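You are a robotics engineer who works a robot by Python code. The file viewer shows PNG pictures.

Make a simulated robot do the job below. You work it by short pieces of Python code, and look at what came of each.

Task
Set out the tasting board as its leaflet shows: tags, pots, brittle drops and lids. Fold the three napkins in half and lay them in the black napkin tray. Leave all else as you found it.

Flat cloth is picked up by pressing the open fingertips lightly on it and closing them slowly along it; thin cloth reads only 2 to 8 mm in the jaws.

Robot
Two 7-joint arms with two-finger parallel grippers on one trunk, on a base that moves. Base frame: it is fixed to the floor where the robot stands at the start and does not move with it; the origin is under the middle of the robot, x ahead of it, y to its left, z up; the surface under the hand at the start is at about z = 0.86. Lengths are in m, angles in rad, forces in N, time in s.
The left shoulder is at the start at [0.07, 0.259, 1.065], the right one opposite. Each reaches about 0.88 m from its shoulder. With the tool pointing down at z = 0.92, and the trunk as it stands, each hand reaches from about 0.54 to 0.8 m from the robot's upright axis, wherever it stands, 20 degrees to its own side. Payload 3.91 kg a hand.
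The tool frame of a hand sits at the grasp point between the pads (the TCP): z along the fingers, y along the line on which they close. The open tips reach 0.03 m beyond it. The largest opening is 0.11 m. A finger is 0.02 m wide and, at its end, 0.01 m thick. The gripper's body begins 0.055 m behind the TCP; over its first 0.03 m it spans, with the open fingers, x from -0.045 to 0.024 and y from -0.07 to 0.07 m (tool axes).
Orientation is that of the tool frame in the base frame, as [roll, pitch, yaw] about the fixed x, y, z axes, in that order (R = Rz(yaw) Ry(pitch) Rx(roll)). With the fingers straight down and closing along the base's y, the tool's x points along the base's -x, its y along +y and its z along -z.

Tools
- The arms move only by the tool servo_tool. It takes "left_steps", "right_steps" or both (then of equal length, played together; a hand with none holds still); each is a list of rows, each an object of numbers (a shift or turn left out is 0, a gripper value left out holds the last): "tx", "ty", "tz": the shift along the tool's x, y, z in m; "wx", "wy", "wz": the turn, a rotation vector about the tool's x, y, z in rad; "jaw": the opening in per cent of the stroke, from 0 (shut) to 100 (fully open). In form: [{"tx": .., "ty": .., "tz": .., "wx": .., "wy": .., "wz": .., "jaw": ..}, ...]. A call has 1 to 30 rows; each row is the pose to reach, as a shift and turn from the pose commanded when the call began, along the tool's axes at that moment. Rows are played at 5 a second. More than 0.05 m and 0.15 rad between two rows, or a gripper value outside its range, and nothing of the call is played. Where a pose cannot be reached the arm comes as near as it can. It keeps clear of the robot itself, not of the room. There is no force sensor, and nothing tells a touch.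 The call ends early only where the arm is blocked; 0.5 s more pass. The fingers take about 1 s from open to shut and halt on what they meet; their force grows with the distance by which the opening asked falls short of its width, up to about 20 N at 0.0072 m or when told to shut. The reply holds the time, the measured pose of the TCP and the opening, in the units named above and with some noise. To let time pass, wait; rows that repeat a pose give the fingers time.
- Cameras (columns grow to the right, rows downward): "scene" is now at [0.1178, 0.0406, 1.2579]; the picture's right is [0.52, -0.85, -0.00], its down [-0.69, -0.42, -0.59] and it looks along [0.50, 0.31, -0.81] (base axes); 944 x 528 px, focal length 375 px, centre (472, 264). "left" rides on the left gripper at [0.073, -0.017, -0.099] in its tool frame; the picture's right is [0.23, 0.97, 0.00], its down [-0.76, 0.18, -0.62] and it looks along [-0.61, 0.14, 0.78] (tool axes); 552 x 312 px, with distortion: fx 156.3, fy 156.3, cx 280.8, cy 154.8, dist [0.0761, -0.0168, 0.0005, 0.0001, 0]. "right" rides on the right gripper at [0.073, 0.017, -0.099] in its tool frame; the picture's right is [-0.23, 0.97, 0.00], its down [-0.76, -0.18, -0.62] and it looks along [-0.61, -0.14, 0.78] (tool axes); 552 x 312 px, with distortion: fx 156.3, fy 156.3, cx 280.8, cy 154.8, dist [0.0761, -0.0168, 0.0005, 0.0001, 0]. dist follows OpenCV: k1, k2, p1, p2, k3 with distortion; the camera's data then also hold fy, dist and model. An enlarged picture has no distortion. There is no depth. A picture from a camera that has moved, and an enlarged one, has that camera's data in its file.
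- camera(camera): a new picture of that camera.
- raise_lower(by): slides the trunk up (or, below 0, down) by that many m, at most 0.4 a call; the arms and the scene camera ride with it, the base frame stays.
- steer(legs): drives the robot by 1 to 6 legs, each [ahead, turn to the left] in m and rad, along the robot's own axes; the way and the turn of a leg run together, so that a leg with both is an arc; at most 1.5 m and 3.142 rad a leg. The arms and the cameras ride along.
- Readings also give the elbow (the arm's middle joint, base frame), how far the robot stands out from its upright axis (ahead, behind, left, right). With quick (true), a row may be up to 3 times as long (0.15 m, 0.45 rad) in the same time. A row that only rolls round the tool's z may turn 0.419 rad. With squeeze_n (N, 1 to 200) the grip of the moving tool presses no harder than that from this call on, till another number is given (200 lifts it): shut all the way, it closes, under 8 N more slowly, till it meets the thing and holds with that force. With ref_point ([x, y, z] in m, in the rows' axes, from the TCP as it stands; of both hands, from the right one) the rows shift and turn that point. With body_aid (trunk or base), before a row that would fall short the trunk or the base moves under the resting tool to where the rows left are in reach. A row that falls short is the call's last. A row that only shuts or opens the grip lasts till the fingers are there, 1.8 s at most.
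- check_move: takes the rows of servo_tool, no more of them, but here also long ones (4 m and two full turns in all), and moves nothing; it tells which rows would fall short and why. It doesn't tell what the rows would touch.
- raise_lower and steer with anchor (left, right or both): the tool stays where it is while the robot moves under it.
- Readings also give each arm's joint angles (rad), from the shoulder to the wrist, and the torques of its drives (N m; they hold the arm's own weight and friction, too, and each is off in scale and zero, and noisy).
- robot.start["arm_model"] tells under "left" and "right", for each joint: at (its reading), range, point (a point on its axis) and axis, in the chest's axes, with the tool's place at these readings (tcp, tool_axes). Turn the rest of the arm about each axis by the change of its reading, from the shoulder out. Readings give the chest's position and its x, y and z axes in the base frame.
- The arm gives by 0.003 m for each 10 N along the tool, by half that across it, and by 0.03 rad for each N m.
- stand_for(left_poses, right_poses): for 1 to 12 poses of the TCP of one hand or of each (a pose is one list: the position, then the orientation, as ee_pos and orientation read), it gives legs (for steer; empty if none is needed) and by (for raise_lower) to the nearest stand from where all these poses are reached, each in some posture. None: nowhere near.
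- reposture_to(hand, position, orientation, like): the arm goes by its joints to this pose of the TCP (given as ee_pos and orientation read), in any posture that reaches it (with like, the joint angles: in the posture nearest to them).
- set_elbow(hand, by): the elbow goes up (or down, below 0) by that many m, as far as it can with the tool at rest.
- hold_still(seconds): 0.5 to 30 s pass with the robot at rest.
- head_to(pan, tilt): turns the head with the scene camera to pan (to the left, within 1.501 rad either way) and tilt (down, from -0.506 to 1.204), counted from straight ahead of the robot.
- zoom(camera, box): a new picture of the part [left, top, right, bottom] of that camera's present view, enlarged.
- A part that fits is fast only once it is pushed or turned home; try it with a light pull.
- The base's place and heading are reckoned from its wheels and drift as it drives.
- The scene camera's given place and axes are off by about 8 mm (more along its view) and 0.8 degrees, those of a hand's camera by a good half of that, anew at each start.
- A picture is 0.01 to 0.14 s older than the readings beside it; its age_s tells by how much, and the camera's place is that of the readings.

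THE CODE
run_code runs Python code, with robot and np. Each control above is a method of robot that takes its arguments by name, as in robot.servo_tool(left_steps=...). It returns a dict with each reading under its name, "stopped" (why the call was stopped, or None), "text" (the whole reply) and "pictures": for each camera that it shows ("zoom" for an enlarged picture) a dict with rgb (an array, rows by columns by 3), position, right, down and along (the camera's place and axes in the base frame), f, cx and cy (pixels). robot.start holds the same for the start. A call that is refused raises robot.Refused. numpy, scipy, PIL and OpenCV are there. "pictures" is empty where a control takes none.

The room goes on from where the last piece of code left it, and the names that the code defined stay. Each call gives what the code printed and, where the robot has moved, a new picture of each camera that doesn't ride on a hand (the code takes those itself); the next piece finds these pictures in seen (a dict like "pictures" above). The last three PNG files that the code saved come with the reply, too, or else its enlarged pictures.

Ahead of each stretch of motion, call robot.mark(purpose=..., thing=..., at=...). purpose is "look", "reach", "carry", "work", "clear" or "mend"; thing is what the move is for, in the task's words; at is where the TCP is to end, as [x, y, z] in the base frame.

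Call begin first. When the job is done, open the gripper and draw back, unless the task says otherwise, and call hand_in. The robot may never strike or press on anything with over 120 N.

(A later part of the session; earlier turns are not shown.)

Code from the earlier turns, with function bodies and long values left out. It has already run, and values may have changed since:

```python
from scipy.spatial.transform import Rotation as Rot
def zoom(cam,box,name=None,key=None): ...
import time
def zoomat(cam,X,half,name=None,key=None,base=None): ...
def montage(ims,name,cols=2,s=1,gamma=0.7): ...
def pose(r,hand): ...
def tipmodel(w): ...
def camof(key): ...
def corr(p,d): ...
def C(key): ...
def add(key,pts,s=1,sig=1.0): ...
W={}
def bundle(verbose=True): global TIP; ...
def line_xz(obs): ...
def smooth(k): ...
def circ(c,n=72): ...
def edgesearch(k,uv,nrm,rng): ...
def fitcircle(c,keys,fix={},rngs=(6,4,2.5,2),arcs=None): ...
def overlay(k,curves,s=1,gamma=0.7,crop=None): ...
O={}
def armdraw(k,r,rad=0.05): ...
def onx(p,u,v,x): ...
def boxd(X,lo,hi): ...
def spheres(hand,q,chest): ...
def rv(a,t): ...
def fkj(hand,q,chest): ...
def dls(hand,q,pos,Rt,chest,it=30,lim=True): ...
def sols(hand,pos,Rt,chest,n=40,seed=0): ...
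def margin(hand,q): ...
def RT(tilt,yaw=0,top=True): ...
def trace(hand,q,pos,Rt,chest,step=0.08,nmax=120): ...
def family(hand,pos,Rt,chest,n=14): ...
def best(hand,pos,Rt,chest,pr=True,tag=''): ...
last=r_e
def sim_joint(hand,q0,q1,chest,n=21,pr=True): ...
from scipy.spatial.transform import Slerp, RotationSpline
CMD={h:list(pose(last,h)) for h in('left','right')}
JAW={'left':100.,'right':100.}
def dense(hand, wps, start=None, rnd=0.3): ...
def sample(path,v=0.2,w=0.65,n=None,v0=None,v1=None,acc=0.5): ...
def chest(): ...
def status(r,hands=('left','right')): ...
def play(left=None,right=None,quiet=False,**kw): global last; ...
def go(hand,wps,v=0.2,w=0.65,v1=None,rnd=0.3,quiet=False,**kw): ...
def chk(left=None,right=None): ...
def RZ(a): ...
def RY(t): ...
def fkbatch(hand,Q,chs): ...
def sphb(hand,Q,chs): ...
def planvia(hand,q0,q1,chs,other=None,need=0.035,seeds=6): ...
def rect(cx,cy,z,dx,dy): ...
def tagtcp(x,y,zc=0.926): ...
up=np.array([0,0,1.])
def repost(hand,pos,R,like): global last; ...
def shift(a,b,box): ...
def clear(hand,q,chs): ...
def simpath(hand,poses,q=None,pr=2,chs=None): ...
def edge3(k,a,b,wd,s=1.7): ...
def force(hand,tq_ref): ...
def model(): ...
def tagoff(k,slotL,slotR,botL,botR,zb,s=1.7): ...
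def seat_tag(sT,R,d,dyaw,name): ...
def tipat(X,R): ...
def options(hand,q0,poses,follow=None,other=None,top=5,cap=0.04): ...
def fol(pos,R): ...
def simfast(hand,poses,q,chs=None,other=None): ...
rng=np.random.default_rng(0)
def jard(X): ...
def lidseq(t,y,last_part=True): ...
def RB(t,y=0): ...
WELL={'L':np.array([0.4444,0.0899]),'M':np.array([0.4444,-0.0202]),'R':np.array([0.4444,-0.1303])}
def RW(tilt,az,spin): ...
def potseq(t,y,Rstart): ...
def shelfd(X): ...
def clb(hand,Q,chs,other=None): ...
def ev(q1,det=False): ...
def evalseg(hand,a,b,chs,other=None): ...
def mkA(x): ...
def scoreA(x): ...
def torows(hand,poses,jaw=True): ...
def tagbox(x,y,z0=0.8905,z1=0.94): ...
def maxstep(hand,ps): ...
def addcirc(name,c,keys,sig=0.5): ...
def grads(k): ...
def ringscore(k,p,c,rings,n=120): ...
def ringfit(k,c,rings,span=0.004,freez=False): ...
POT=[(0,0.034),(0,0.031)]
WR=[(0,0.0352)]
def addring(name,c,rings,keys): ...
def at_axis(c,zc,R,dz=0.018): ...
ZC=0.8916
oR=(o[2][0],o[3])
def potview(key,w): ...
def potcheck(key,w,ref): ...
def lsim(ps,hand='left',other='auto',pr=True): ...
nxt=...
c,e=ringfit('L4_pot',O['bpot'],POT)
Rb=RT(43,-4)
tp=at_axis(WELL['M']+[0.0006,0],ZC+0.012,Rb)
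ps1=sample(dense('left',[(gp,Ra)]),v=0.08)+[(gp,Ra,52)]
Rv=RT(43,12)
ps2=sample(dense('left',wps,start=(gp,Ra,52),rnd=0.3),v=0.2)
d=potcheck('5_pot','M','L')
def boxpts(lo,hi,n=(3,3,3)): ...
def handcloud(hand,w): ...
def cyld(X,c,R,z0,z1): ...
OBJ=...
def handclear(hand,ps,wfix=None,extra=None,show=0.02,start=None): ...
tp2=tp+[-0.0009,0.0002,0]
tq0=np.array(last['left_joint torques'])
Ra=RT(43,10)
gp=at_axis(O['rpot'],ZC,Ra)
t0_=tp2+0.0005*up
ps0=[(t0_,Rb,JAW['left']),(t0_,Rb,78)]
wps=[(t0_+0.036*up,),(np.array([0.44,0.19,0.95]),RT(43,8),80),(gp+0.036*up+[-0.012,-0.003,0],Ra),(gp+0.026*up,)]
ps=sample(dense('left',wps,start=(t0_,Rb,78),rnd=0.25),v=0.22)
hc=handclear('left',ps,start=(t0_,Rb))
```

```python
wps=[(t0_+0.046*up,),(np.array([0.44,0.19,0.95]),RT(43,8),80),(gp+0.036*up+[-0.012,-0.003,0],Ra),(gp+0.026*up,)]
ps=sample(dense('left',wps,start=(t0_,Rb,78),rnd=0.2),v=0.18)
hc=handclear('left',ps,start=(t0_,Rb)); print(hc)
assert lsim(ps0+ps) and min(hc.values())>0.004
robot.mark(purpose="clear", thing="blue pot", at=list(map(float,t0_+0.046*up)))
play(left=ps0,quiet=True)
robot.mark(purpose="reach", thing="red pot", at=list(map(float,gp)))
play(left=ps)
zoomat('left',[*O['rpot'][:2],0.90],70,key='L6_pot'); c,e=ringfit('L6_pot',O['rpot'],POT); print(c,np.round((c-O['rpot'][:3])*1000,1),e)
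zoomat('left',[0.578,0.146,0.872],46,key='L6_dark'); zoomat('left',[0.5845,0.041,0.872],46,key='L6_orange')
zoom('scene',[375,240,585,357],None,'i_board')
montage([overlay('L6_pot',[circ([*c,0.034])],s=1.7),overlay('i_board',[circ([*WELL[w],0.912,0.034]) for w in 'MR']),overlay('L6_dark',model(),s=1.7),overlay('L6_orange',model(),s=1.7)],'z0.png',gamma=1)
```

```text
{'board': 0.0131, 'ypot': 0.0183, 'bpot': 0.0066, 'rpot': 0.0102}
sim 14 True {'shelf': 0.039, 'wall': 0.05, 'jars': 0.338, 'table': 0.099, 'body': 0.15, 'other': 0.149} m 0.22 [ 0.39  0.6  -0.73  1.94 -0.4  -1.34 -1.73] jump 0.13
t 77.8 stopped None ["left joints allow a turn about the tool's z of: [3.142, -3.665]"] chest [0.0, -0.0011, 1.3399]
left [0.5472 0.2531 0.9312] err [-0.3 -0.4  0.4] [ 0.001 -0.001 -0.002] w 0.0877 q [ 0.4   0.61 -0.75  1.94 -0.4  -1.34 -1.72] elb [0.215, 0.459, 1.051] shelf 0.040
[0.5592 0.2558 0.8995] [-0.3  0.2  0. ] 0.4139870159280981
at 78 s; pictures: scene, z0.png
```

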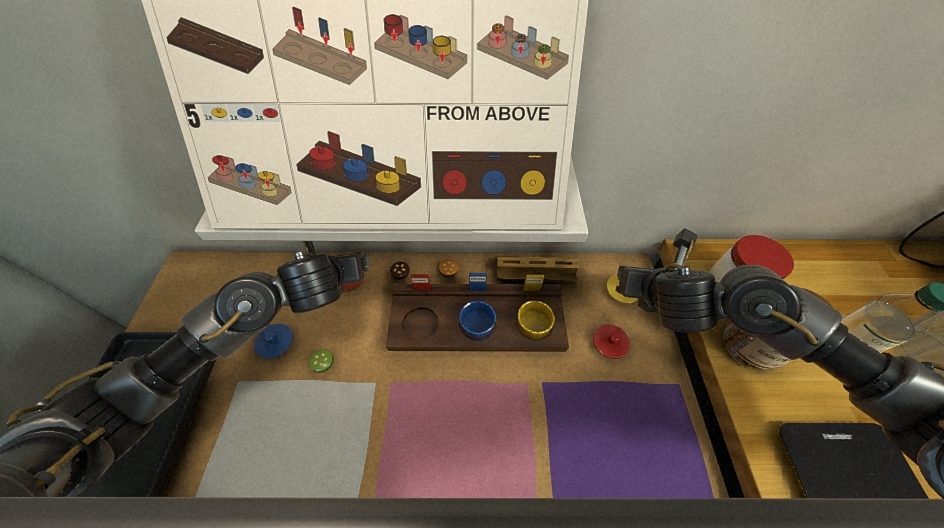

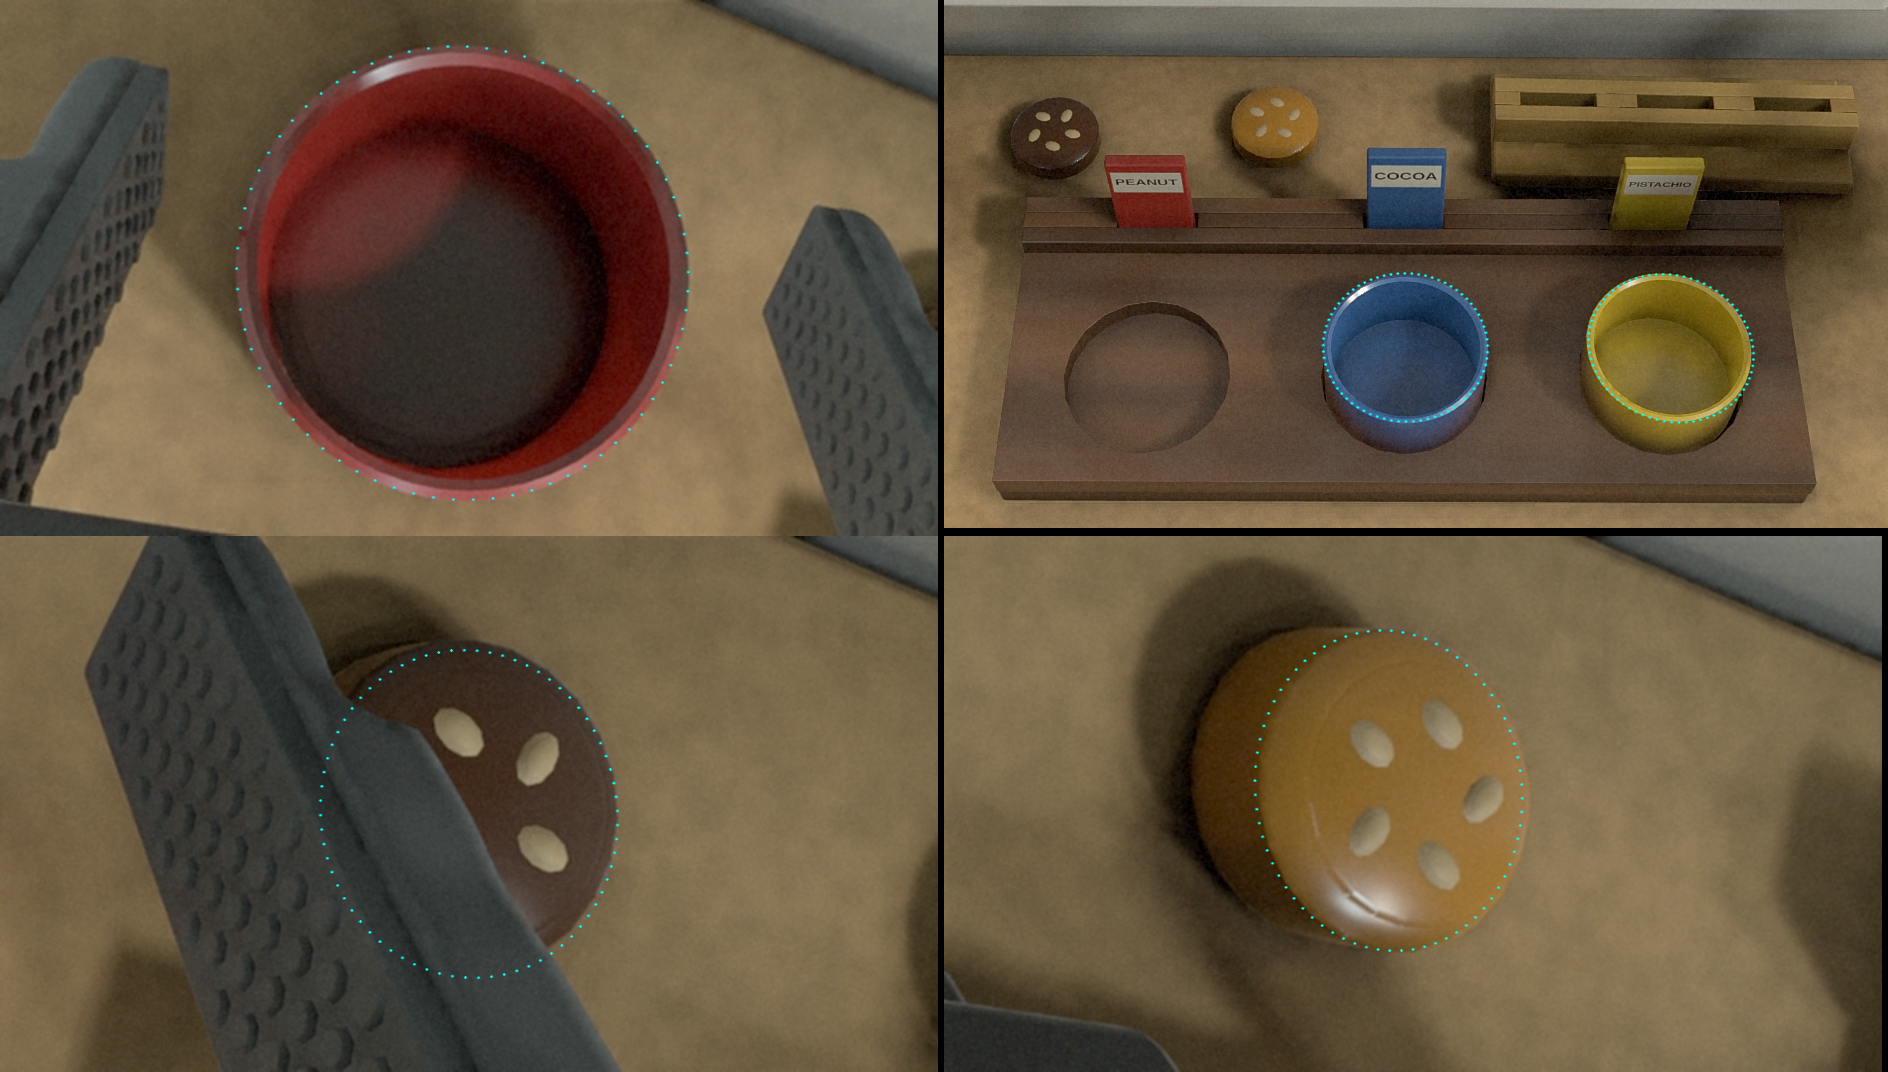

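```python
gp=at_axis([0.5593,0.2557],ZC,Ra); Rb=RT(43,-2); tp=at_axis(WELL['L'],ZC+0.012,Rb)
ps1=sample(dense('left',[(gp,Ra)]),v=0.08)+[(gp,Ra,52)]
Rv=RT(43,7)
wps=[(gp+0.032*up+[-0.005,0,0],),(at_axis([0.46,0.19],ZC+0.034,Rv),Rv),(tp+0.021*up+[0,0.02,0],Rb),(tp+0.015*up,)]
ps2=sample(dense('left',wps,start=(gp,Ra,52),rnd=0.3),v=0.18)
potc=np.vstack([circ([*O['rpot'][:2],z,0.034],24) for z in(0.86,0.88,0.90)]); ex=(potc-gp)@Ra
del OBJ['rpot']; hc=handclear('left',ps2[1:],wfix=0.068,extra=ex,start=ps2[0][:2]); print(hc)
assert lsim(ps1+ps2) and min(hc.values())>0.004
play(left=ps1)
robot.mark(purpose="carry", thing="red pot", at=list(map(float,tp)))
play(left=ps2)
zr=CMD['left'][0][2]-gp[2]+0.900
zoomat('left',[*WELL['L'],zr-0.005],80,key='L7_pot'); zoomat('left',[*WELL['M'],0.912],80,key='L7_ref')
rim,e1=ringfit('L7_pot',[*WELL['L'],zr],POT); fl,e2=ringfit('L7_pot',[*WELL['L'],zr-0.036],[(0,0.031)]); rf,e3=ringfit('L7_ref',[*WELL['M'],0.912],POT)
bs,e4=ringfit('i_board',[*WELL['M'],0.912],POT); ys,e5=ringfit('i_board',[*WELL['R'],0.912],POT)
ws,_=ringfit('i_board',[*WELL['L'],0.882],WR)
print('rim',(rim[:2]-WELL['L'])*1000,'floor',(fl[:2]-WELL['L'])*1000,'blue by hand',(rf[:2]-WELL['M'])*1000,'blue by scene',(bs[:2]-WELL['M'])*1000,'yellow by scene',(ys[:2]-WELL['R'])*1000,'wellL by scene',(ws[:2]-WELL['L'])*1000)
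brd=[np.array([[0.3955,0.1493,0.882],[0.5055,0.1493,0.882],[0.5055,-0.19,0.882],[0.3955,-0.19,0.882]]),np.array([[0.5055,0.1493,0.8905],[0.528,0.1493,0.8905],[0.528,-0.19,0.8905],[0.5055,-0.19,0.8905]])]
montage([overlay(k,[circ([*rim,0.034]),circ([*fl,0.031]),circ([*rf,0.034])],s=1.7) for k in('L7_pot','L7_ref')],'z0.png',gamma=1)
```

```text
{'board': 0.005, 'rail': 0.0174}
sim 12 True {'shelf': 0.042, 'wall': 0.05, 'jars': 0.448, 'table': 0.1, 'body': 0.166, 'other': 0.256} m 0.32 [ 0.6   0.45 -1.32  2.12 -0.49 -1.64 -1.33] jump 0.16
t 79.2 stopped None ["left joints allow a turn about the tool's z of: [2.967, -3.316]"] chest [0.0002, -0.001, 1.3393]
left [0.5472 0.2534 0.9047] err [-0.  -0.2 -0.1] [ 0.003 -0.001 -0.003] w 0.0659 q [ 0.46  0.66 -0.96  1.88 -0.21 -1.28 -1.73] elb [0.227, 0.472, 1.067] shelf 0.064
t 81.4 stopped None ["left joints allow a turn about the tool's z of: [1.745, -4.712]"] chest [0.0005, -0.0013, 1.3393]
left [0.4328 0.0901 0.932 ] err [-0.  -0.4  0.2] [0.004 0.    0.001] w 0.0659 q [ 0.59  0.45 -1.3   2.13 -0.51 -1.64 -1.33] elb [0.274, 0.396, 1.05] shelf 0.055
rim [0.1519 0.1987] floor [0.1083 0.2365] blue by hand [0.0088 0.3468] blue by scene [-0.6723 -0.1001] yellow by scene [0.1484 1.0229] wellL by scene [-0.5614  0.0399]
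at 81 s; pictures: scene, z0.png
```

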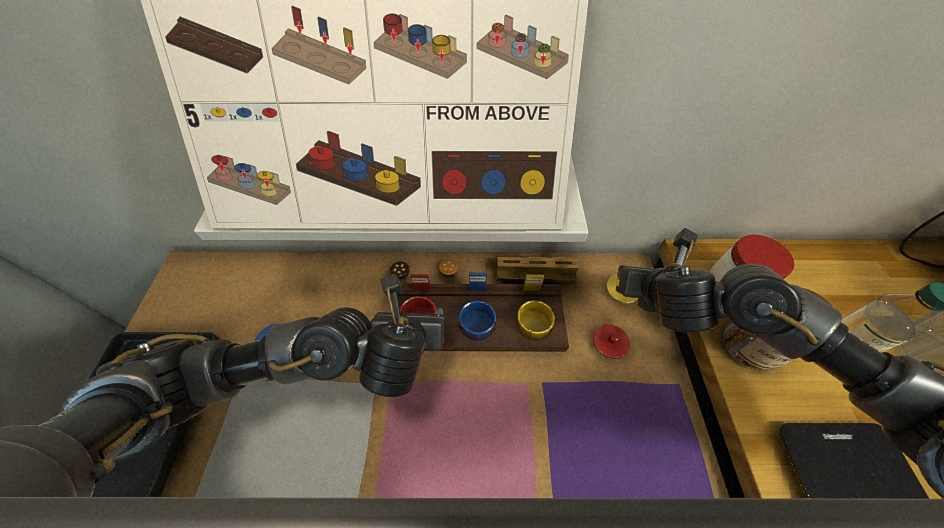

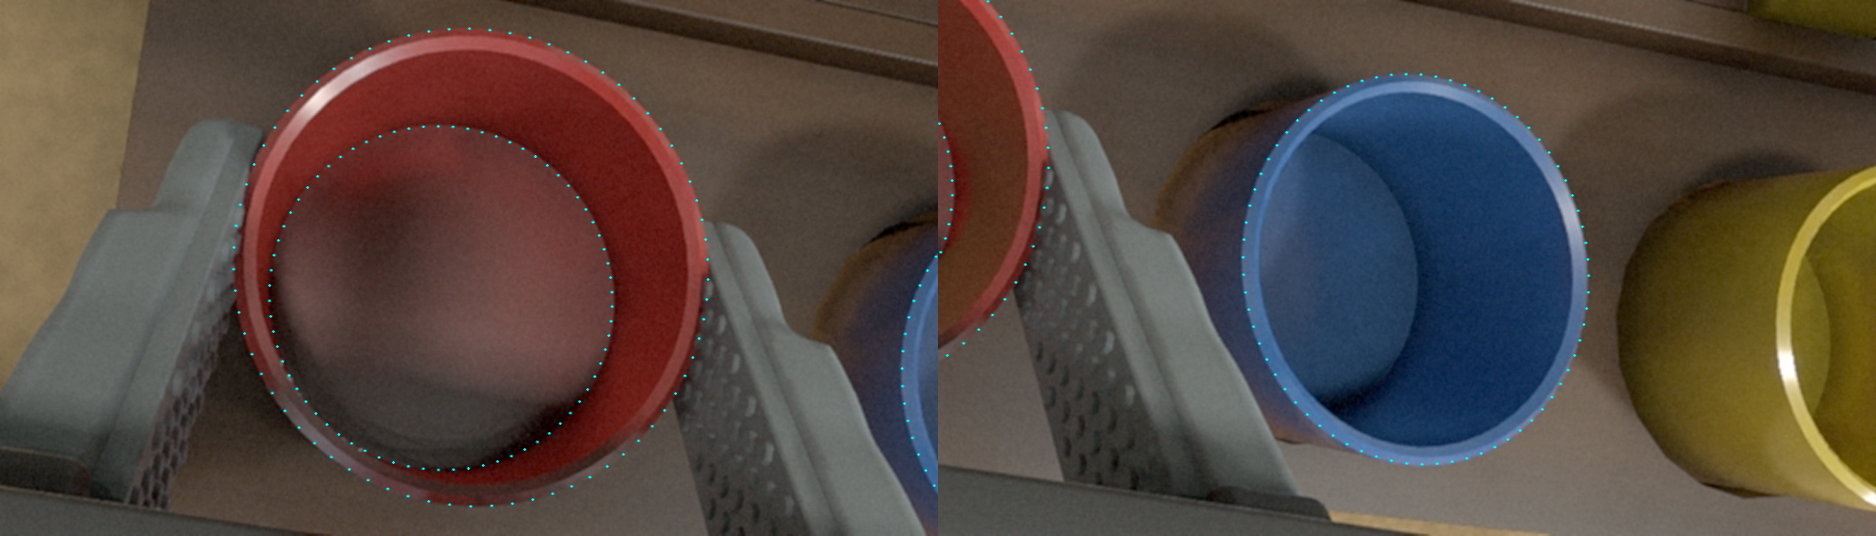

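```python
tp2=tp+[0.0001,0.0001,0]
tq0=np.array(last['left_joint torques'])
go('left',[(tp2+0.0125*up,),(tp2-0.002*up,)],v=0.03,v1=0.015,rnd=0)
print('F',force('left',tq0),'z',last['left_ee_pos'][2]-gp[2])
assert last['left_ee_pos'][2]-gp[2]<0.0135
t0_=tp2+0.0005*up
robot.mark(purpose="clear", thing="red pot", at=list(map(float,t0_+0.046*up)))
play(left=[(t0_,Rb,JAW['left']),(t0_,Rb,78)],quiet=True)
OBJ['rpot']=('c',WELL['L'],0.034,0.86,0.912)
def dropat(c,z,R): return np.array([c[0],c[1],z])-R@np.array([0.005,0,0.03])
for n in('dark','orange'):
    keep=OBJ.pop(n)
    for t in(12,15,18,21):
        for y in(-15,0,15):
            R=RB(t,y); p=dropat(W[n],0.8668,R); print(n,t,y,handclear('left',[(p,R,49)],start=(p,R),show=0.025))
    OBJ[n]=keep
```

```text
t 82.3 stopped None ["left joints allow a turn about the tool's z of: [2.094, -4.887]"] chest [-0.0001, -0.0013, 1.3394]
left [0.433  0.0907 0.9167] err [0.1 0.1 1.9] [ 0.002 -0.004  0.   ] w 0.0659 q [ 0.65  0.45 -1.4   2.09 -0.56 -1.61 -1.2 ] elb [0.29, 0.397, 1.062] shelf 0.061
F [-0.5714 -0.4553  3.9897] z 0.011935633370854903
dark 12 -15 {'wall': 0.0087, 'table': 0.0058, 'tagL': 0.0066}
dark 12 0 {'table': 0.0058, 'tagL': 0.0218}
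dark 12 15 {'wall': 0.0087, 'table': 0.0058}
dark 15 -15 {'wall': 0.0135, 'table': 0.0055, 'tagL': 0.003}
dark 15 0 {'table': 0.0055, 'tagL': 0.0174}
dark 15 15 {'wall': 0.0135, 'table': 0.0055, 'tagL': 0.024}
dark 18 -15 {'rail': 0.0241, 'wall': 0.0183, 'table': 0.0053, 'tagL': 0.0008}
dark 18 0 {'table': 0.0053, 'tagL': 0.0132}
dark 18 15 {'wall': 0.0183, 'table': 0.0053, 'tagL': 0.0207}
dark 21 -15 {'rail': 0.0221, 'wall': 0.0232, 'table': 0.005, 'tagL': -0.0017}
dark 21 0 {'table': 0.005, 'tagL': 0.0093}
dark 21 15 {'wall': 0.0232, 'table': 0.005, 'tagL': 0.0175}
orange 12 -15 {'wall': 0.0022, 'table': 0.0058, 'tagM': 0.0089}
orange 12 0 {'wall': 0.0193, 'table': 0.0058, 'tagM': 0.0247}
orange 12 15 {'wall': 0.0022, 'table': 0.0058, 'tagL': 0.0119}
orange 15 -15 {'wall': 0.007, 'table': 0.0055, 'tagM': 0.0045}
orange 15 0 {'wall': 0.0242, 'table': 0.0055, 'tagL': 0.0238, 'tagM': 0.0203}
orange 15 15 {'wall': 0.007, 'table': 0.0055, 'tagL': 0.0075, 'tagM': 0.0219}
orange 18 -15 {'wall': 0.0118, 'table': 0.0053, 'tagL': 0.0228, 'tagM': 0.0008}
orange 18 0 {'table': 0.0053, 'tagL': 0.0197, 'tagM': 0.0162}
orange 18 15 {'wall': 0.0118, 'table': 0.0053, 'tagL': 0.0031, 'tagM': 0.0197}
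orange 21 -15 {'wall': 0.0167, 'table': 0.005, 'tagL': 0.0211, 'tagM': -0.0017}
orange 21 0 {'table': 0.005, 'tagL': 0.0158, 'tagM': 0.0123}
orange 21 15 {'wall': 0.0167, 'table': 0.005, 'tagL': -0.0007, 'tagM': 0.0159}
at 83 s; pictures: scene
```

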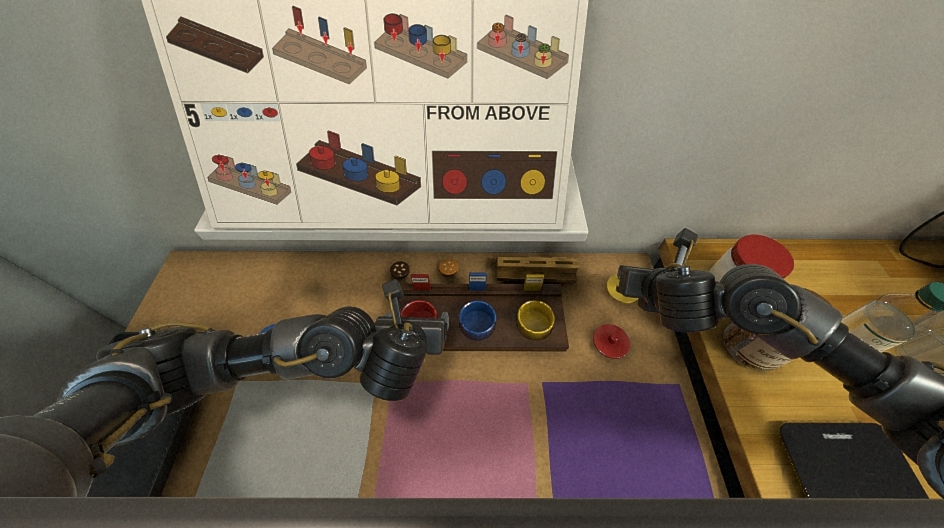

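```python
ZG=0.8668; ZREL=0.9155
def dropseq(x):
    yg,yR,yv,yM,yL,sp,tg,tr=x
    segs={}
    Rg=RB(tg,yg); g_=dropat(W['green'],ZG,Rg)
    RR=RB(tr,yR); RM=RB(tr,yM); RL_=RB(tr,yL); Rd=RB(16,2); Ro=RB(16,0); Rv=RB(tr,yv); Rv2=RB(20,yv/2)
    segs['togreen']=[(t0_+0.046*up,Rb),(np.array([0.40,0.18,0.965]),RW(35,yg/2,180+sp*85),60),(g_+0.035*up,Rg,50),(g_+0.018*up,)]
    segs['green']=[(g_,Rg),(g_+0.03*up,),(dropat([0.43,0.17],ZREL+0.018,Rv),Rv),(dropat(WELL['R']+[0,0.03],ZREL+0.018,RR),RR),(dropat(WELL['R'],ZREL,RR),)]
    d_=dropat(W['dark'],ZG,Rd); o_=dropat(W['orange'],ZG,Ro)
    segs['todark']=[(dropat(WELL['R'],ZREL+0.01,RR),RR),(dropat([0.45,0.19],ZREL+0.008,Rv),Rv),(dropat([0.55,0.19],0.888,Rd),Rd),(d_+0.016*up,)]
    segs['dark']=[(d_,Rd),(d_+0.012*up,),(dropat([0.55,0.205],0.885,Rd),Rd),(dropat([0.45,0.19],ZREL+0.016,Rv),Rv),(dropat(WELL['M']+[0,0.03],ZREL+0.018,RM),RM),(dropat(WELL['M'],ZREL,RM),)]
    segs['toorange']=[(dropat(WELL['M'],ZREL+0.01,RM),RM),(dropat([0.45,0.19],ZREL+0.008,Rv),Rv),(dropat([0.575,0.19],0.886,Ro),Ro),(o_+0.016*up,)]
    segs['orange']=[(o_,Ro),(o_+0.012*up,),(dropat([0.575,0.2],0.884,Ro),Ro),(dropat([0.45,0.19],ZREL+0.016,Rv),Rv),(dropat(WELL['L']+[0,0.02],ZREL+0.018,RL_),RL_),(dropat(WELL['L'],ZREL,RL_),)]
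    return segs
def chain(hand,segs,start,v=0.2,rnd=0.2):
    out={}; st=start
    for k,w in segs.items():
        out[k]=sample(dense(hand,w,start=st,rnd=rnd),v=v); st=out[k][-1]
    return out
q0=np.array(last['left_joint angles']); res=[]; t0=time.time()
while time.time()-t0<70:
    x=np.round(rng.uniform([-40,-30,-25,-25,-25,0,20,23],[25,10,15,10,10,1,28,27])); x[5]=1 if x[5] else -1
    ps=sum(chain('left',dropseq(x),(t0_,Rb,78)).values(),[]); Q,ok,mn,m=simfast('left',ps,q0,other=oR)
    if ok: res.append((round(min(min(mn.values()),0.03)+0.05*min(m,0.2)-0.01*np.abs(np.diff(Q,axis=0)).max(),4),x,mn,round(m,2),round(float(np.abs(np.diff(Q,axis=0)).max()),2)))
res.sort(key=lambda a:-a[0]); print(len(res))
for o in res[:8]: print(o)
```

```text
847
(np.float64(0.0065), array([  6.,  -7.,  -2., -12., -20.,   1.,  23.,  26.]), {'shelf': 0.002, 'wall': 0.024, 'jars': 0.229, 'table': 0.05, 'body': 0.129, 'other': 0.037}, 0.13, 0.2)
(np.float64(0.0064), array([ 16., -25.,  -0.,  -5., -23.,   1.,  21.,  27.]), {'shelf': 0.001, 'wall': 0.024, 'jars': 0.234, 'table': 0.049, 'body': 0.129, 'other': 0.043}, 0.15, 0.22)
(np.float64(0.0057), array([ 15., -18.,  -1., -23., -10.,   1.,  21.,  27.]), {'shelf': -0.0, 'wall': 0.024, 'jars': 0.231, 'table': 0.059, 'body': 0.129, 'other': 0.04}, 0.15, 0.19)
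(np.float64(0.005), array([ 12.,  -4.,   4.,  -4., -14.,   1.,  23.,  27.]), {'shelf': 0.002, 'wall': 0.024, 'jars': 0.229, 'table': 0.056, 'body': 0.129, 'other': 0.037}, 0.11, 0.26)
(np.float64(0.0044), array([  6.,   0.,   7., -10., -25.,   1.,  26.,  27.]), {'shelf': 0.003, 'wall': 0.024, 'jars': 0.229, 'table': 0.047, 'body': 0.129, 'other': 0.038}, 0.09, 0.29)
(np.float64(0.0041), array([ 11., -11.,  -0.,  -8.,   4.,   1.,  26.,  27.]), {'shelf': 0.0, 'wall': 0.024, 'jars': 0.229, 'table': 0.058, 'body': 0.129, 'other': 0.038}, 0.13, 0.25)
(np.float64(0.004), array([-12.,  -5., -10., -25., -24.,   1.,  22.,  27.]), {'shelf': -0.0, 'wall': 0.024, 'jars': 0.229, 'table': 0.045, 'body': 0.128, 'other': 0.037}, 0.13, 0.24)
(np.float64(0.0039), array([ -4., -25.,  -1.,  -8., -20.,   1.,  26.,  26.]), {'shelf': 0.001, 'wall': 0.024, 'jars': 0.234, 'table': 0.052, 'body': 0.128, 'other': 0.043}, 0.12, 0.33)
at 83 s; pictures: none, as the robot has not moved
```

```python
x=res[0][1]; S=chain('left',dropseq(x),(t0_,Rb,78)); q=q0
for k,ps in S.items():
    Q,ok,mn,m=simfast('left',ps,q); q=Q[-1]; _,_,X,r_=sphb('left',Q,chest()); d=shelfd(X)-r_
    i,j=np.unravel_index(d.argmin(),d.shape); print(k,len(ps),mn['shelf'],'row',i,'sphere',j,np.round(X[i,j],3),np.round(ps[i][0],3),np.round(Q[i],2)); print('   ',np.round(d.min(1),3))
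```

```text
togreen 29 0.047 row 1 sphere 9 [0.313 0.174 1.094] [0.432 0.094 0.962] [ 0.49  0.43 -1.13  2.21 -0.44 -1.71 -1.52]
    [0.054 0.047 0.048 0.049 0.051 0.052 0.051 0.051 0.051 0.05  0.05  0.049 0.049 0.05  0.05  0.05  0.051 0.051 0.051 0.051 0.051 0.051 0.051 0.051 0.052 0.052
 0.053 0.056 0.063]
green 14 0.011 row 10 sphere 11 [ 0.352 -0.058  1.133] [ 0.434 -0.067  0.963] [ 0.48 -0.05 -1.12  1.83  0.09 -1.85  0.93]
    [0.073 0.052 0.04  0.027 0.017 0.016 0.015 0.014 0.013 0.012 0.011 0.012 0.021 0.026]
todark 14 0.004 row 9 sphere 11 [0.421 0.191 1.114] [0.491 0.19  0.937] [ 0.21  0.18 -0.47  2.01  0.37 -1.8   0.13]
    [0.017 0.017 0.017 0.017 0.018 0.018 0.018 0.018 0.014 0.004 0.013 0.019 0.021 0.022]
dark 12 0.002 row 4 sphere 11 [0.388 0.195 1.125] [0.464 0.194 0.951] [ 0.16  0.24 -0.51  2.14  0.36 -1.81  0.18]
    [0.032 0.023 0.017 0.005 0.002 0.011 0.011 0.011 0.011 0.011 0.02  0.026]
toorange 14 0.002 row 6 sphere 11 [0.413 0.192 1.116] [0.486 0.19  0.94 ] [ 0.19  0.19 -0.48  2.04  0.38 -1.79  0.11]
    [0.017 0.017 0.017 0.018 0.018 0.019 0.002 0.01  0.017 0.02  0.021 0.022 0.022 0.022]
orange 13 0.002 row 6 sphere 11 [0.432 0.196 1.116] [0.501 0.195 0.939] [ 0.22  0.16 -0.44  1.99  0.39 -1.8   0.06]
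    [0.033 0.025 0.024 0.023 0.021 0.012 0.002 0.002 0.011 0.01  0.009 0.018 0.025]
at 83 s; pictures: none, as the robot has not moved
```

```python
ZCAR=0.932
def dropseq(x):
    yg,yR,yv,yM,yL,sp,tg,tc=x; tr=25
    segs={}
    Rg=RB(tg,yg); g_=dropat(W['green'],ZG,Rg); Rd=RB(16,2); Ro=RB(16,0); Rv=RB(tc,yv); Rv2=RB(25,yv)
    def over(w,y,dy=0.0): return (dropat(WELL[w]+[0,dy],ZCAR,RB(tc-2,y)),RB(tc-2,y))
    def rel(w,y): return (dropat(WELL[w],ZREL,RB(tr,y)),RB(tr,y))
    def lift(w,y): return (dropat(WELL[w]+[0,0.01],ZREL+0.011,RB(tc-2,y)),RB(tc-2,y))
    hi_=(dropat([0.445,0.165],ZCAR,Rv),Rv); hi2=(dropat([0.445,0.165],ZREL+0.011,Rv),Rv); lo_=(dropat([0.47,0.215],0.893,Rv2),Rv2)
    segs['togreen']=[(t0_+0.046*up,Rb),(np.array([0.40,0.18,0.965]),RW(35,yg/2,180+sp*85),60),(g_+0.035*up,Rg,50),(g_+0.018*up,)]
    segs['green']=[(g_,Rg),(g_+0.025*up,),hi_,over('R',yR,0.012),rel('R',yR)]
    d_=dropat(W['dark'],ZG,Rd); o_=dropat(W['orange'],ZG,Ro)
    segs['todark']=[lift('R',yR),hi2,lo_,(dropat([0.565,0.195],0.885,Rd),Rd),(d_+0.016*up,)]
    segs['dark']=[(d_,Rd),(d_+0.012*up,),(dropat([0.565,0.205],0.883,Rd),Rd),lo_,hi_,over('M',yM,0.012),rel('M',yM)]
    segs['toorange']=[lift('M',yM),hi2,lo_,(dropat([0.583,0.20],0.885,Ro),Ro),(o_+0.016*up,)]
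    segs['orange']=[(o_,Ro),(o_+0.012*up,),(dropat([0.583,0.205],0.883,Ro),Ro),lo_,hi_,over('L',yL,0.012),rel('L',yL)]
    return segs
res=[]; t0=time.time()
while time.time()-t0<50:
    x=np.round(rng.uniform([-10,-25,-8,-20,-20,0,20,31],[20,5,10,5,10,1,26,33])); x[5]=1
    ps=sum(chain('left',dropseq(x),(t0_,Rb,78),rnd=0.3).values(),[]); Q,ok,mn,m=simfast('left',ps,q0,other=oR)
    if ok: res.append((round(min(min(mn.values()),0.03)+0.05*min(m,0.2)-0.01*np.abs(np.diff(Q,axis=0)).max(),4),x,mn,round(m,2),round(float(np.abs(np.diff(Q,axis=0)).max()),2)))
res.sort(key=lambda a:-a[0]); print(len(res))
for o in res[:5]: print(o)
xD=res[0][1]; S=chain('left',dropseq(xD),(t0_,Rb,78),rnd=0.3); q=q0; st=(t0_,Rb)
keep={n:OBJ.pop(n) for n in('green','dark','orange')}
for k,ps in S.items():
    Q,ok,mn,m=simfast('left',ps,q); q=Q[-1]; ex=None
    if k in keep:
        R_=dropseq(xD)[k][0][1]; p_=dropseq(xD)[k][0][0]; ex=(np.vstack([circ([*W[k][:2],z,0.021],16) for z in(0.86,0.873)])-p_)@R_
    print(k,len(ps),mn,round(m,2),np.round(q,2),handclear('left',ps,wfix=0.042 if k in keep else (None if k=='togreen' else 0.055),extra=ex,start=st)); st=ps[-1][:2]
OBJ.update(keep)
```

```text
659
(np.float64(0.0243), array([ 17., -16.,  -7., -15.,  -5.,   1.,  21.,  32.]), {'shelf': 0.02, 'wall': 0.024, 'jars': 0.231, 'table': 0.048, 'body': 0.13, 'other': 0.038}, 0.16, 0.35)
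(np.float64(0.0243), array([ 19., -16.,  -5.,  -9., -15.,   1.,  22.,  32.]), {'shelf': 0.02, 'wall': 0.024, 'jars': 0.231, 'table': 0.049, 'body': 0.13, 'other': 0.038}, 0.16, 0.35)
(np.float64(0.0241), array([ 12., -18.,  -8., -15., -18.,   1.,  21.,  32.]), {'shelf': 0.02, 'wall': 0.024, 'jars': 0.231, 'table': 0.047, 'body': 0.129, 'other': 0.039}, 0.15, 0.34)
(np.float64(0.0241), array([16., -1., -5., -6., -9.,  1., 22., 32.]), {'shelf': 0.02, 'wall': 0.024, 'jars': 0.229, 'table': 0.048, 'body': 0.13, 'other': 0.039}, 0.15, 0.36)
(np.float64(0.024), array([ 17., -16.,  -5.,  -9., -16.,   1.,  24.,  32.]), {'shelf': 0.02, 'wall': 0.024, 'jars': 0.231, 'table': 0.049, 'body': 0.13, 'other': 0.038}, 0.15, 0.35)
togreen 30 {'shelf': 0.046, 'wall': 0.156, 'jars': 0.448, 'table': 0.082, 'body': 0.13} 0.16 [-0.04  0.53 -0.61  2.31  0.45 -1.77  0.59] {'board': 0.013, 'bpot': 0.0175, 'rpot': 0.0086}
green 14 {'shelf': 0.021, 'wall': 0.161, 'jars': 0.231, 'table': 0.069, 'body': 0.144} 0.19 [ 0.46 -0.18 -1.09  1.64  0.05 -1.71  0.79] {'table': 0.0072, 'ypot': -0.0047, 'bpot': 0.0097, 'rpot': 0.0095}
todark 15 {'shelf': 0.02, 'wall': 0.029, 'jars': 0.239, 'table': 0.048, 'body': 0.148} 0.25 [ 0.43  0.02 -0.49  1.58  0.51 -1.72  0.01] {'board': 0.0151, 'rail': 0.0145, 'ypot': 0.0039, 'bpot': 0.0119, 'rpot': 0.008}
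dark 13 {'shelf': 0.021, 'wall': 0.029, 'jars': 0.34, 'table': 0.048, 'body': 0.146} 0.24 [ 0.36  0.04 -0.98  1.93  0.14 -1.77  0.6 ] {'table': 0.0071, 'tagL': 0.0192, 'bpot': -0.0065, 'rpot': 0.0079}
toorange 15 {'shelf': 0.02, 'wall': 0.024, 'jars': 0.348, 'table': 0.049, 'body': 0.148} 0.26 [ 0.52 -0.12 -0.66  1.38  0.58 -1.67  0.09] {'rail': 0.0181, 'bpot': 0.0039, 'rpot': 0.0081}
orange 13 {'shelf': 0.022, 'wall': 0.024, 'jars': 0.399, 'table': 0.048, 'body': 0.146} 0.2 [ 0.28  0.24 -0.88  2.11  0.25 -1.81  0.58] {'table': 0.0074, 'rpot': -0.0065}
at 83 s; pictures: none, as the robot has not moved
```

```python
xD=np.array([16,-6,-5,-8,-9,1,22,32.]); SEG=dropseq(xD)
ps=sample(dense('left',SEG['togreen'],rnd=0.25),v=0.2,w=0.72); print(len(ps),maxstep('left',ps),handclear('left',ps))
assert lsim(ps)
robot.mark(purpose="reach", thing="green drop", at=list(map(float,SEG['green'][0][0])))
play(left=ps)
zoomat('left',[*W['green'][:2],0.87],50,key='L8_drop')
zoom('scene',[375,240,585,357],None,'i_board')
def dropcv(n): return [circ([*W[n][:2],z,0.021]) for z in(0.8603,0.8715)]
montage([overlay('L8_drop',dropcv('green'),s=1.7),overlay('i_board',[circ([*WELL[w],0.912,0.034]) for w in 'LMR'])],'z0.png',gamma=1)
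```

```text
28 (np.float64(0.025575843010399134), 0.13896788585055248) {'board': 0.0128, 'bpot': 0.0175, 'rpot': 0.0086, 'green': 0.0113}
sim 28 True {'shelf': 0.047, 'wall': 0.156, 'jars': 0.448, 'table': 0.084, 'body': 0.13, 'other': 0.256} m 0.15 [-0.05  0.54 -0.61  2.31  0.44 -1.74  0.6 ] jump 0.15
t 88.6 stopped None ["left hand out of reach, approached as far as the arm can: row 16 (row 16: the arm would meet the robot's body; short by 0.007 m and 0.122 rad)", "left joints allow a turn about the tool's z of: [2.618, 0.0]"] chest [0.0001, -0.0011, 1.3398]
left [0.3957 0.1909 0.9605] err [ 25.8 -76.3  46. ] [ 0.725 -0.005 -1.383] w 0.064 q [-0.1  -0.11  0.01  2.37 -1.09 -1.78 -0.31] elb [0.065, 0.219, 0.962] shelf 0.050
Traceback (most recent call last):
  File "code81", line 6, in <module>
    play(left=ps)
    ~~~~^^^^^^^^^
  File "code23", line 73, in play
    if bad: raise RuntimeError('fell short: '+str(r['stopped']))
            ^^^^^^^^^^^^^^^^^^^^^^^^^^^^^^^^^^^^^^^^^^^^^^^^^^^^
RuntimeError: fell short: None
at 89 s; pictures: scene
```

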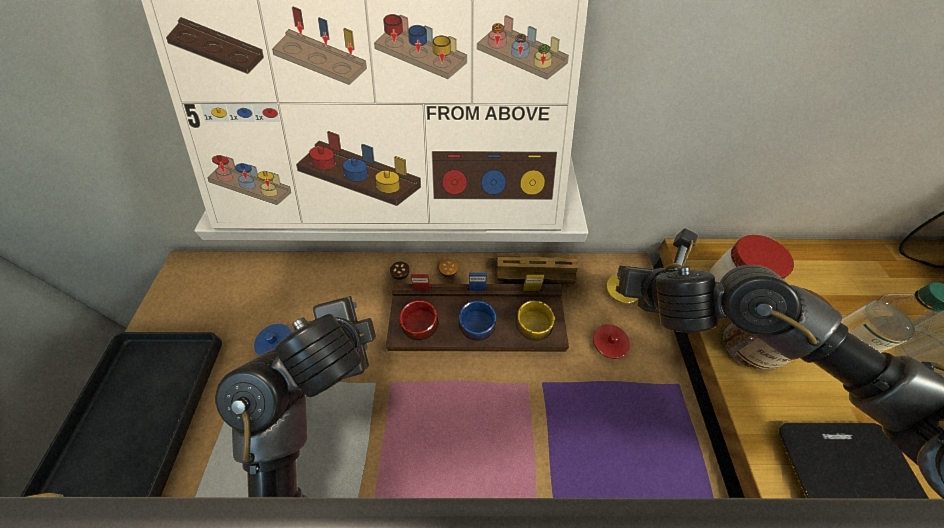

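```python
CMD['left']=list(pose(last,'left')); JAW['left']=last['left_gripper_width']/0.0011
def jointpath(hand,q0,q1,n=16,jaw=None):
    Q=q0+(q1-q0)*np.linspace(0,1,n)[:,None]; pos,Rt,_=fkbatch(hand,Q,chest()); return [(p,R,JAW[hand] if jaw is None else jaw) for p,R in zip(pos,Rt)]
q0=np.array(last['left_joint angles']); g_,Rg=SEG['green'][0]
for h in(0.03,):
  for q in family('left',g_+h*up,Rg,chest())[::3]:
    jp=jointpath('left',q0,q); nxt=sample(dense('left',SEG['green'],start=(g_+h*up,Rg,50),rnd=0.3)); Q,ok,mn,m=simfast('left',nxt,q,other=oR)
    print(np.round(q,2),np.round(fkj('left',q,chest())[3][3],2),evalseg('left',q0,q,chest()),handclear('left',jp[1:]),'| next',ok,mn['shelf'],round(m,2),'minq2 %.2f'%Q[:4,1].min())
```

```text
[ 0.81  0.77 -1.96  2.35  1.43 -1.76  0.66] [0.27 0.5  1.13] ({'shelf': -0.007, 'wall': 0.132, 'jars': 0.453, 'table': 0.041, 'body': 0.116}, 0.134, 0.0, 0.383) {'shelf': -0.0006} | next True 0.022 0.0 minq2 0.63
[ 0.7   0.79 -1.78  2.35  1.31 -1.77  0.65] [0.25 0.51 1.12] ({'shelf': 0.002, 'wall': 0.135, 'jars': 0.473, 'table': 0.041, 'body': 0.12}, 0.112, 0.0, 0.331) {'shelf': -0.0015} | next True 0.022 0.07 minq2 0.65
[ 0.58  0.8  -1.61  2.35  1.2  -1.77  0.65] [0.23 0.51 1.1 ] ({'shelf': 0.011, 'wall': 0.139, 'jars': 0.493, 'table': 0.041, 'body': 0.123}, 0.091, 0.0, 0.283) {'shelf': 0.0025} | next True 0.022 0.14 minq2 0.66
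[ 0.46  0.79 -1.44  2.34  1.08 -1.77  0.64] [0.2  0.51 1.09] ({'shelf': 0.021, 'wall': 0.143, 'jars': 0.51, 'table': 0.041, 'body': 0.125}, 0.07, 0.0, 0.237) {'shelf': 0.0119} | next True 0.022 0.16 minq2 0.65
[ 0.35  0.78 -1.26  2.34  0.96 -1.78  0.64] [0.18 0.5  1.07] ({'shelf': 0.027, 'wall': 0.149, 'jars': 0.522, 'table': 0.041, 'body': 0.125}, 0.052, 0.0, 0.194) {} | next True 0.022 0.17 minq2 0.64
[ 0.24  0.74 -1.09  2.34  0.84 -1.78  0.63] [0.15 0.49 1.05] ({'shelf': 0.03, 'wall': 0.154, 'jars': 0.533, 'table': 0.04, 'body': 0.125}, 0.035, 0.0, 0.156) {} | next True 0.022 0.18 minq2 0.61
[ 0.14  0.69 -0.93  2.34  0.71 -1.78  0.62] [0.13 0.48 1.04] ({'shelf': 0.033, 'wall': 0.16, 'jars': 0.542, 'table': 0.04, 'body': 0.125}, 0.022, 0.0, 0.126) {} | next True 0.022 0.19 minq2 0.57
[ 0.04  0.62 -0.77  2.34  0.58 -1.78  0.62] [0.11 0.46 1.02] ({'shelf': 0.037, 'wall': 0.164, 'jars': 0.549, 'table': 0.04, 'body': 0.125}, 0.014, 0.0, 0.106) {} | next True 0.022 0.19 minq2 0.52
[-0.04  0.54 -0.61  2.34  0.43 -1.78  0.61] [0.08 0.44 1.01] ({'shelf': 0.04, 'wall': 0.167, 'jars': 0.553, 'table': 0.04, 'body': 0.125}, 0.011, 0.0, 0.095) {} | next True 0.022 0.19 minq2 0.45
[-0.1   0.45 -0.46  2.34  0.28 -1.79  0.6 ] [0.06 0.41 0.99] ({'shelf': 0.043, 'wall': 0.168, 'jars': 0.554, 'table': 0.04, 'body': 0.125}, 0.008, 0.0, 0.09) {} | next True 0.022 0.19 minq2 0.38
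[-0.15  0.34 -0.32  2.34  0.12 -1.79  0.59] [0.05 0.38 0.98] ({'shelf': 0.046, 'wall': 0.168, 'jars': 0.555, 'table': 0.04, 'body': 0.125}, 0.005, 0.0, 0.089) {} | next True 0.022 0.19 minq2 0.29
[-0.18  0.23 -0.19  2.34 -0.04 -1.79  0.58] [0.04 0.34 0.97] ({'shelf': 0.047, 'wall': 0.168, 'jars': 0.555, 'table': 0.041, 'body': 0.125}, 0.003, 0.0, 0.088) {} | next True 0.022 0.17 minq2 0.19
[-0.19  0.11 -0.06  2.34 -0.2  -1.79  0.57] [0.03 0.3  0.96] ({'shelf': 0.048, 'wall': 0.168, 'jars': 0.555, 'table': 0.041, 'body': 0.125}, 0.002, 0.0, 0.088) {} | next True 0.022 0.15 minq2 0.09
[-0.19 -0.01  0.07  2.34 -0.36 -1.79  0.56] [0.03 0.26 0.96] ({'shelf': 0.048, 'wall': 0.168, 'jars': 0.555, 'table': 0.042, 'body': 0.125}, 0.002, 0.0, 0.088) {} | next True 0.022 0.13 minq2 -0.02
[-0.18 -0.13  0.19  2.34 -0.53 -1.78  0.55] [0.03 0.22 0.96] ({'shelf': 0.047, 'wall': 0.168, 'jars': 0.555, 'table': 0.042, 'body': 0.125}, 0.003, 0.0, 0.088) {} | next True 0.02 0.1 minq2 -0.13
[-0.15 -0.24  0.32  2.34 -0.69 -1.78  0.54] [0.04 0.18 0.97] ({'shelf': 0.045, 'wall': 0.168, 'jars': 0.551, 'table': 0.042, 'body': 0.125}, 0.007, 0.0, 0.089) {} | next True 0.014 0.06 minq2 -0.24
[-0.1  -0.35  0.46  2.34 -0.85 -1.78  0.53] [0.06 0.14 0.98] ({'shelf': 0.043, 'wall': 0.168, 'jars': 0.517, 'table': 0.042, 'body': 0.125}, 0.012, 0.0, 0.092) {} | next True 0.008 0.01 minq2 -0.35
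[ 1.56  0.36 -2.49  2.34 -1.1  -0.92 -2.5 ] [0.43 0.38 1.31] ({'shelf': -0.051, 'wall': 0.128, 'jars': 0.304, 'table': 0.042, 'body': 0.064}, 0.316, 0.007, 0.835) {'table': 0.0186, 'green': 0.0139, 'shelf': -0.0094} | next True -0.024 0.0 minq2 0.21
[ 1.49  0.44 -2.35  2.35 -1.25 -0.92 -2.49] [0.42 0.4  1.29] ({'shelf': -0.04, 'wall': 0.128, 'jars': 0.321, 'table': 0.042, 'body': 0.077}, 0.29, 0.004, 0.767) {'green': 0.0145, 'shelf': -0.0109} | next True -0.035 0.0 minq2 0.29
[ 1.4   0.5  -2.2   2.35 -1.41 -0.92 -2.48] [0.41 0.42 1.26] ({'shelf': -0.026, 'wall': 0.129, 'jars': 0.339, 'table': 0.042, 'body': 0.088}, 0.265, 0.003, 0.703) {'rpot': 0.0182, 'green': 0.0141, 'shelf': -0.0108} | next True -0.045 0.0 minq2 0.35
at 89 s; pictures: none, as the robot has not moved
```

```python
F=family('left',g_+0.025*up,Rg,chest()); qg=min(F,key=lambda q:abs(q[4]-0.7)+abs(q[6]-0.6))
print(qg,evalseg('left',q0,qg,chest()),handclear('left',jointpath('left',q0,qg)[1:]))
robot.mark(purpose="reach", thing="green drop", at=list(map(float,g_)))
repost('left',g_+0.025*up,Rg,qg)
zoomat('left',[*W['green'][:2],0.87],55,key='L8_drop')
zoom('scene',[375,240,585,357],None,'i_board')
def dropcv(n): return [circ([*W[n][:2],z,0.021]) for z in(0.8603,0.8715)]
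montage([overlay('L8_drop',dropcv('green'),s=1.7),overlay('i_board',[circ([*WELL[w],0.912,0.034]) for w in 'LMR'])],'z0.png',gamma=1)
```

```text
[ 0.1254  0.6853 -0.9242  2.3289  0.7184 -1.765   0.614 ] ({'shelf': 0.033, 'wall': 0.16, 'jars': 0.541, 'table': 0.04, 'body': 0.125}, 0.021, 0.0, 0.127) {'green': 0.0191}
t 91.3 stopped None [] chest [-0.0, -0.0008, 1.3395]
left [0.3701 0.2674 0.921 ] err [ 0.2  0.2 -0.5] [-0.004  0.003  0.   ] w 0.064 q [ 0.1   0.67 -0.88  2.33  0.7  -1.77  0.6 ] elb [0.121, 0.475, 1.031] shelf 0.055
at 91 s; pictures: scene, z0.png
```

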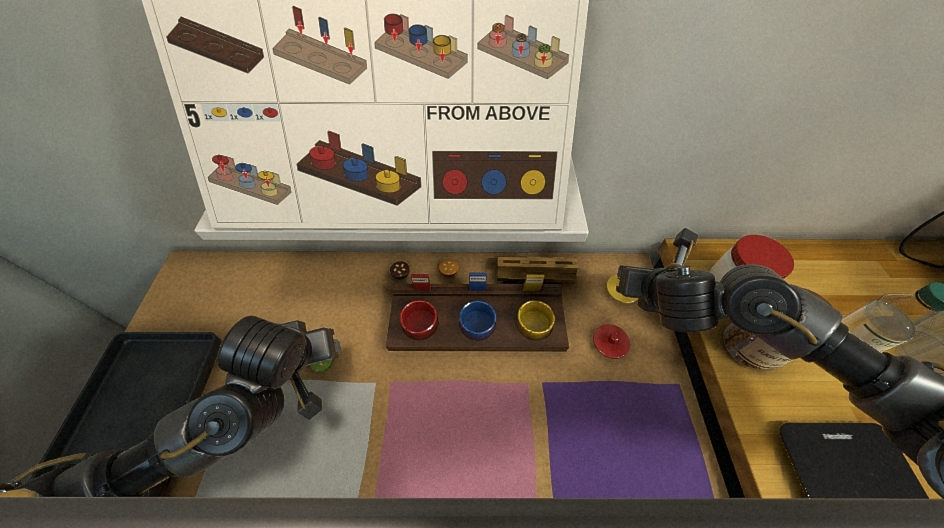

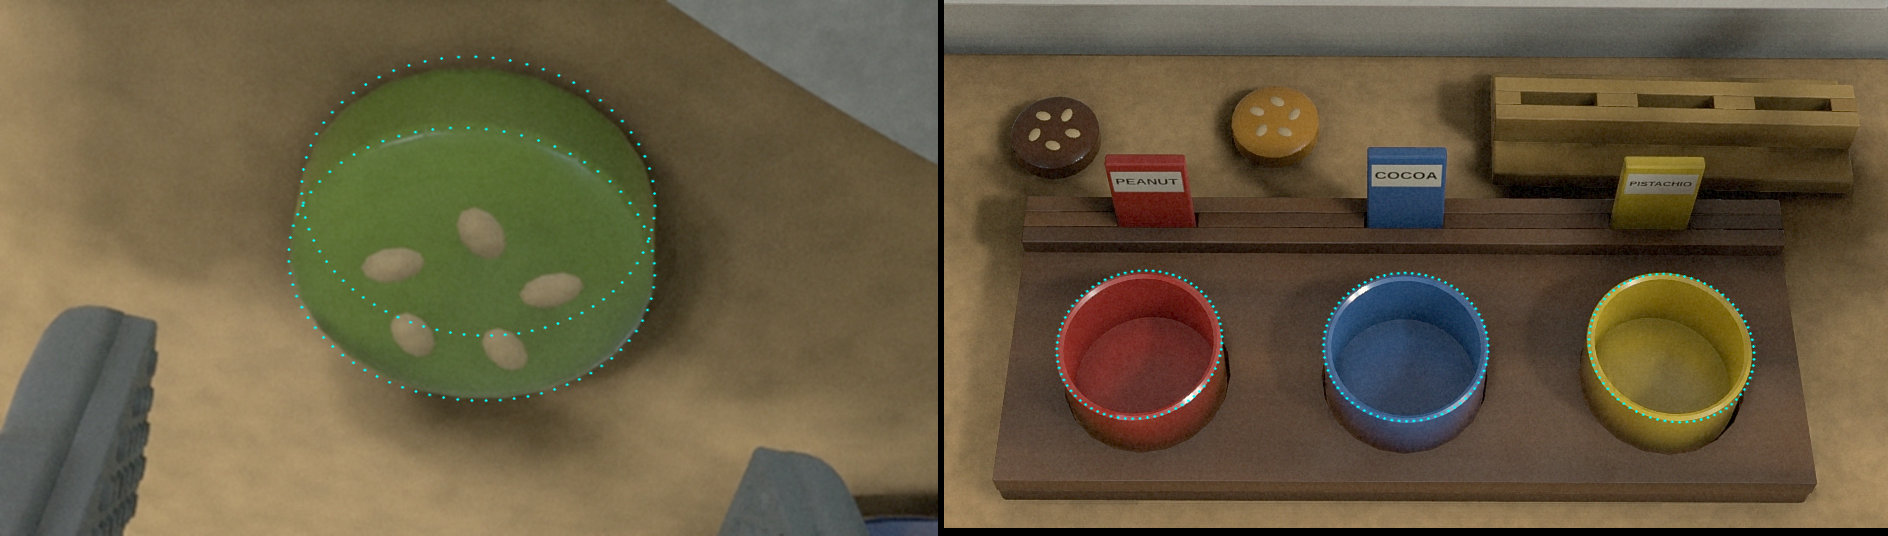

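```python
ps=sample(dense('left',[(g_,Rg,48)]),v=0.06); chk(left=ps)
play(left=ps)
play(left=[(g_,Rg,0)],squeeze_n=2)
zoomat('left',[*W['green'][:2],0.87],55,key='L9_drop')
montage([overlay('L9_drop',[],s=1.7)],'z0.png',gamma=1,cols=1)
```

```text
every row is in reach
t 92.3 stopped None ["left joints allow a turn about the tool's z of: [3.491, -2.443]"] chest [0.0001, -0.001, 1.3395]
left [0.3698 0.267  0.8966] err [-0.1 -0.2  0.1] [0.005 0.001 0.   ] w 0.0529 q [ 0.07  0.65 -0.88  2.26  0.72 -1.69  0.57] elb [0.111, 0.468, 1.025] shelf 0.073
t 93.7 stopped None ["left joints allow a turn about the tool's z of: [3.491, -2.443]"] chest [0.0001, -0.0011, 1.3395]
left [0.3701 0.2678 0.896 ] err [ 0.2  0.6 -0.5] [0.004 0.003 0.   ] w 0.0418 q [ 0.06  0.64 -0.88  2.26  0.73 -1.69  0.56] elb [0.11, 0.468, 1.025] shelf 0.074
at 94 s; pictures: scene, z0.png
```

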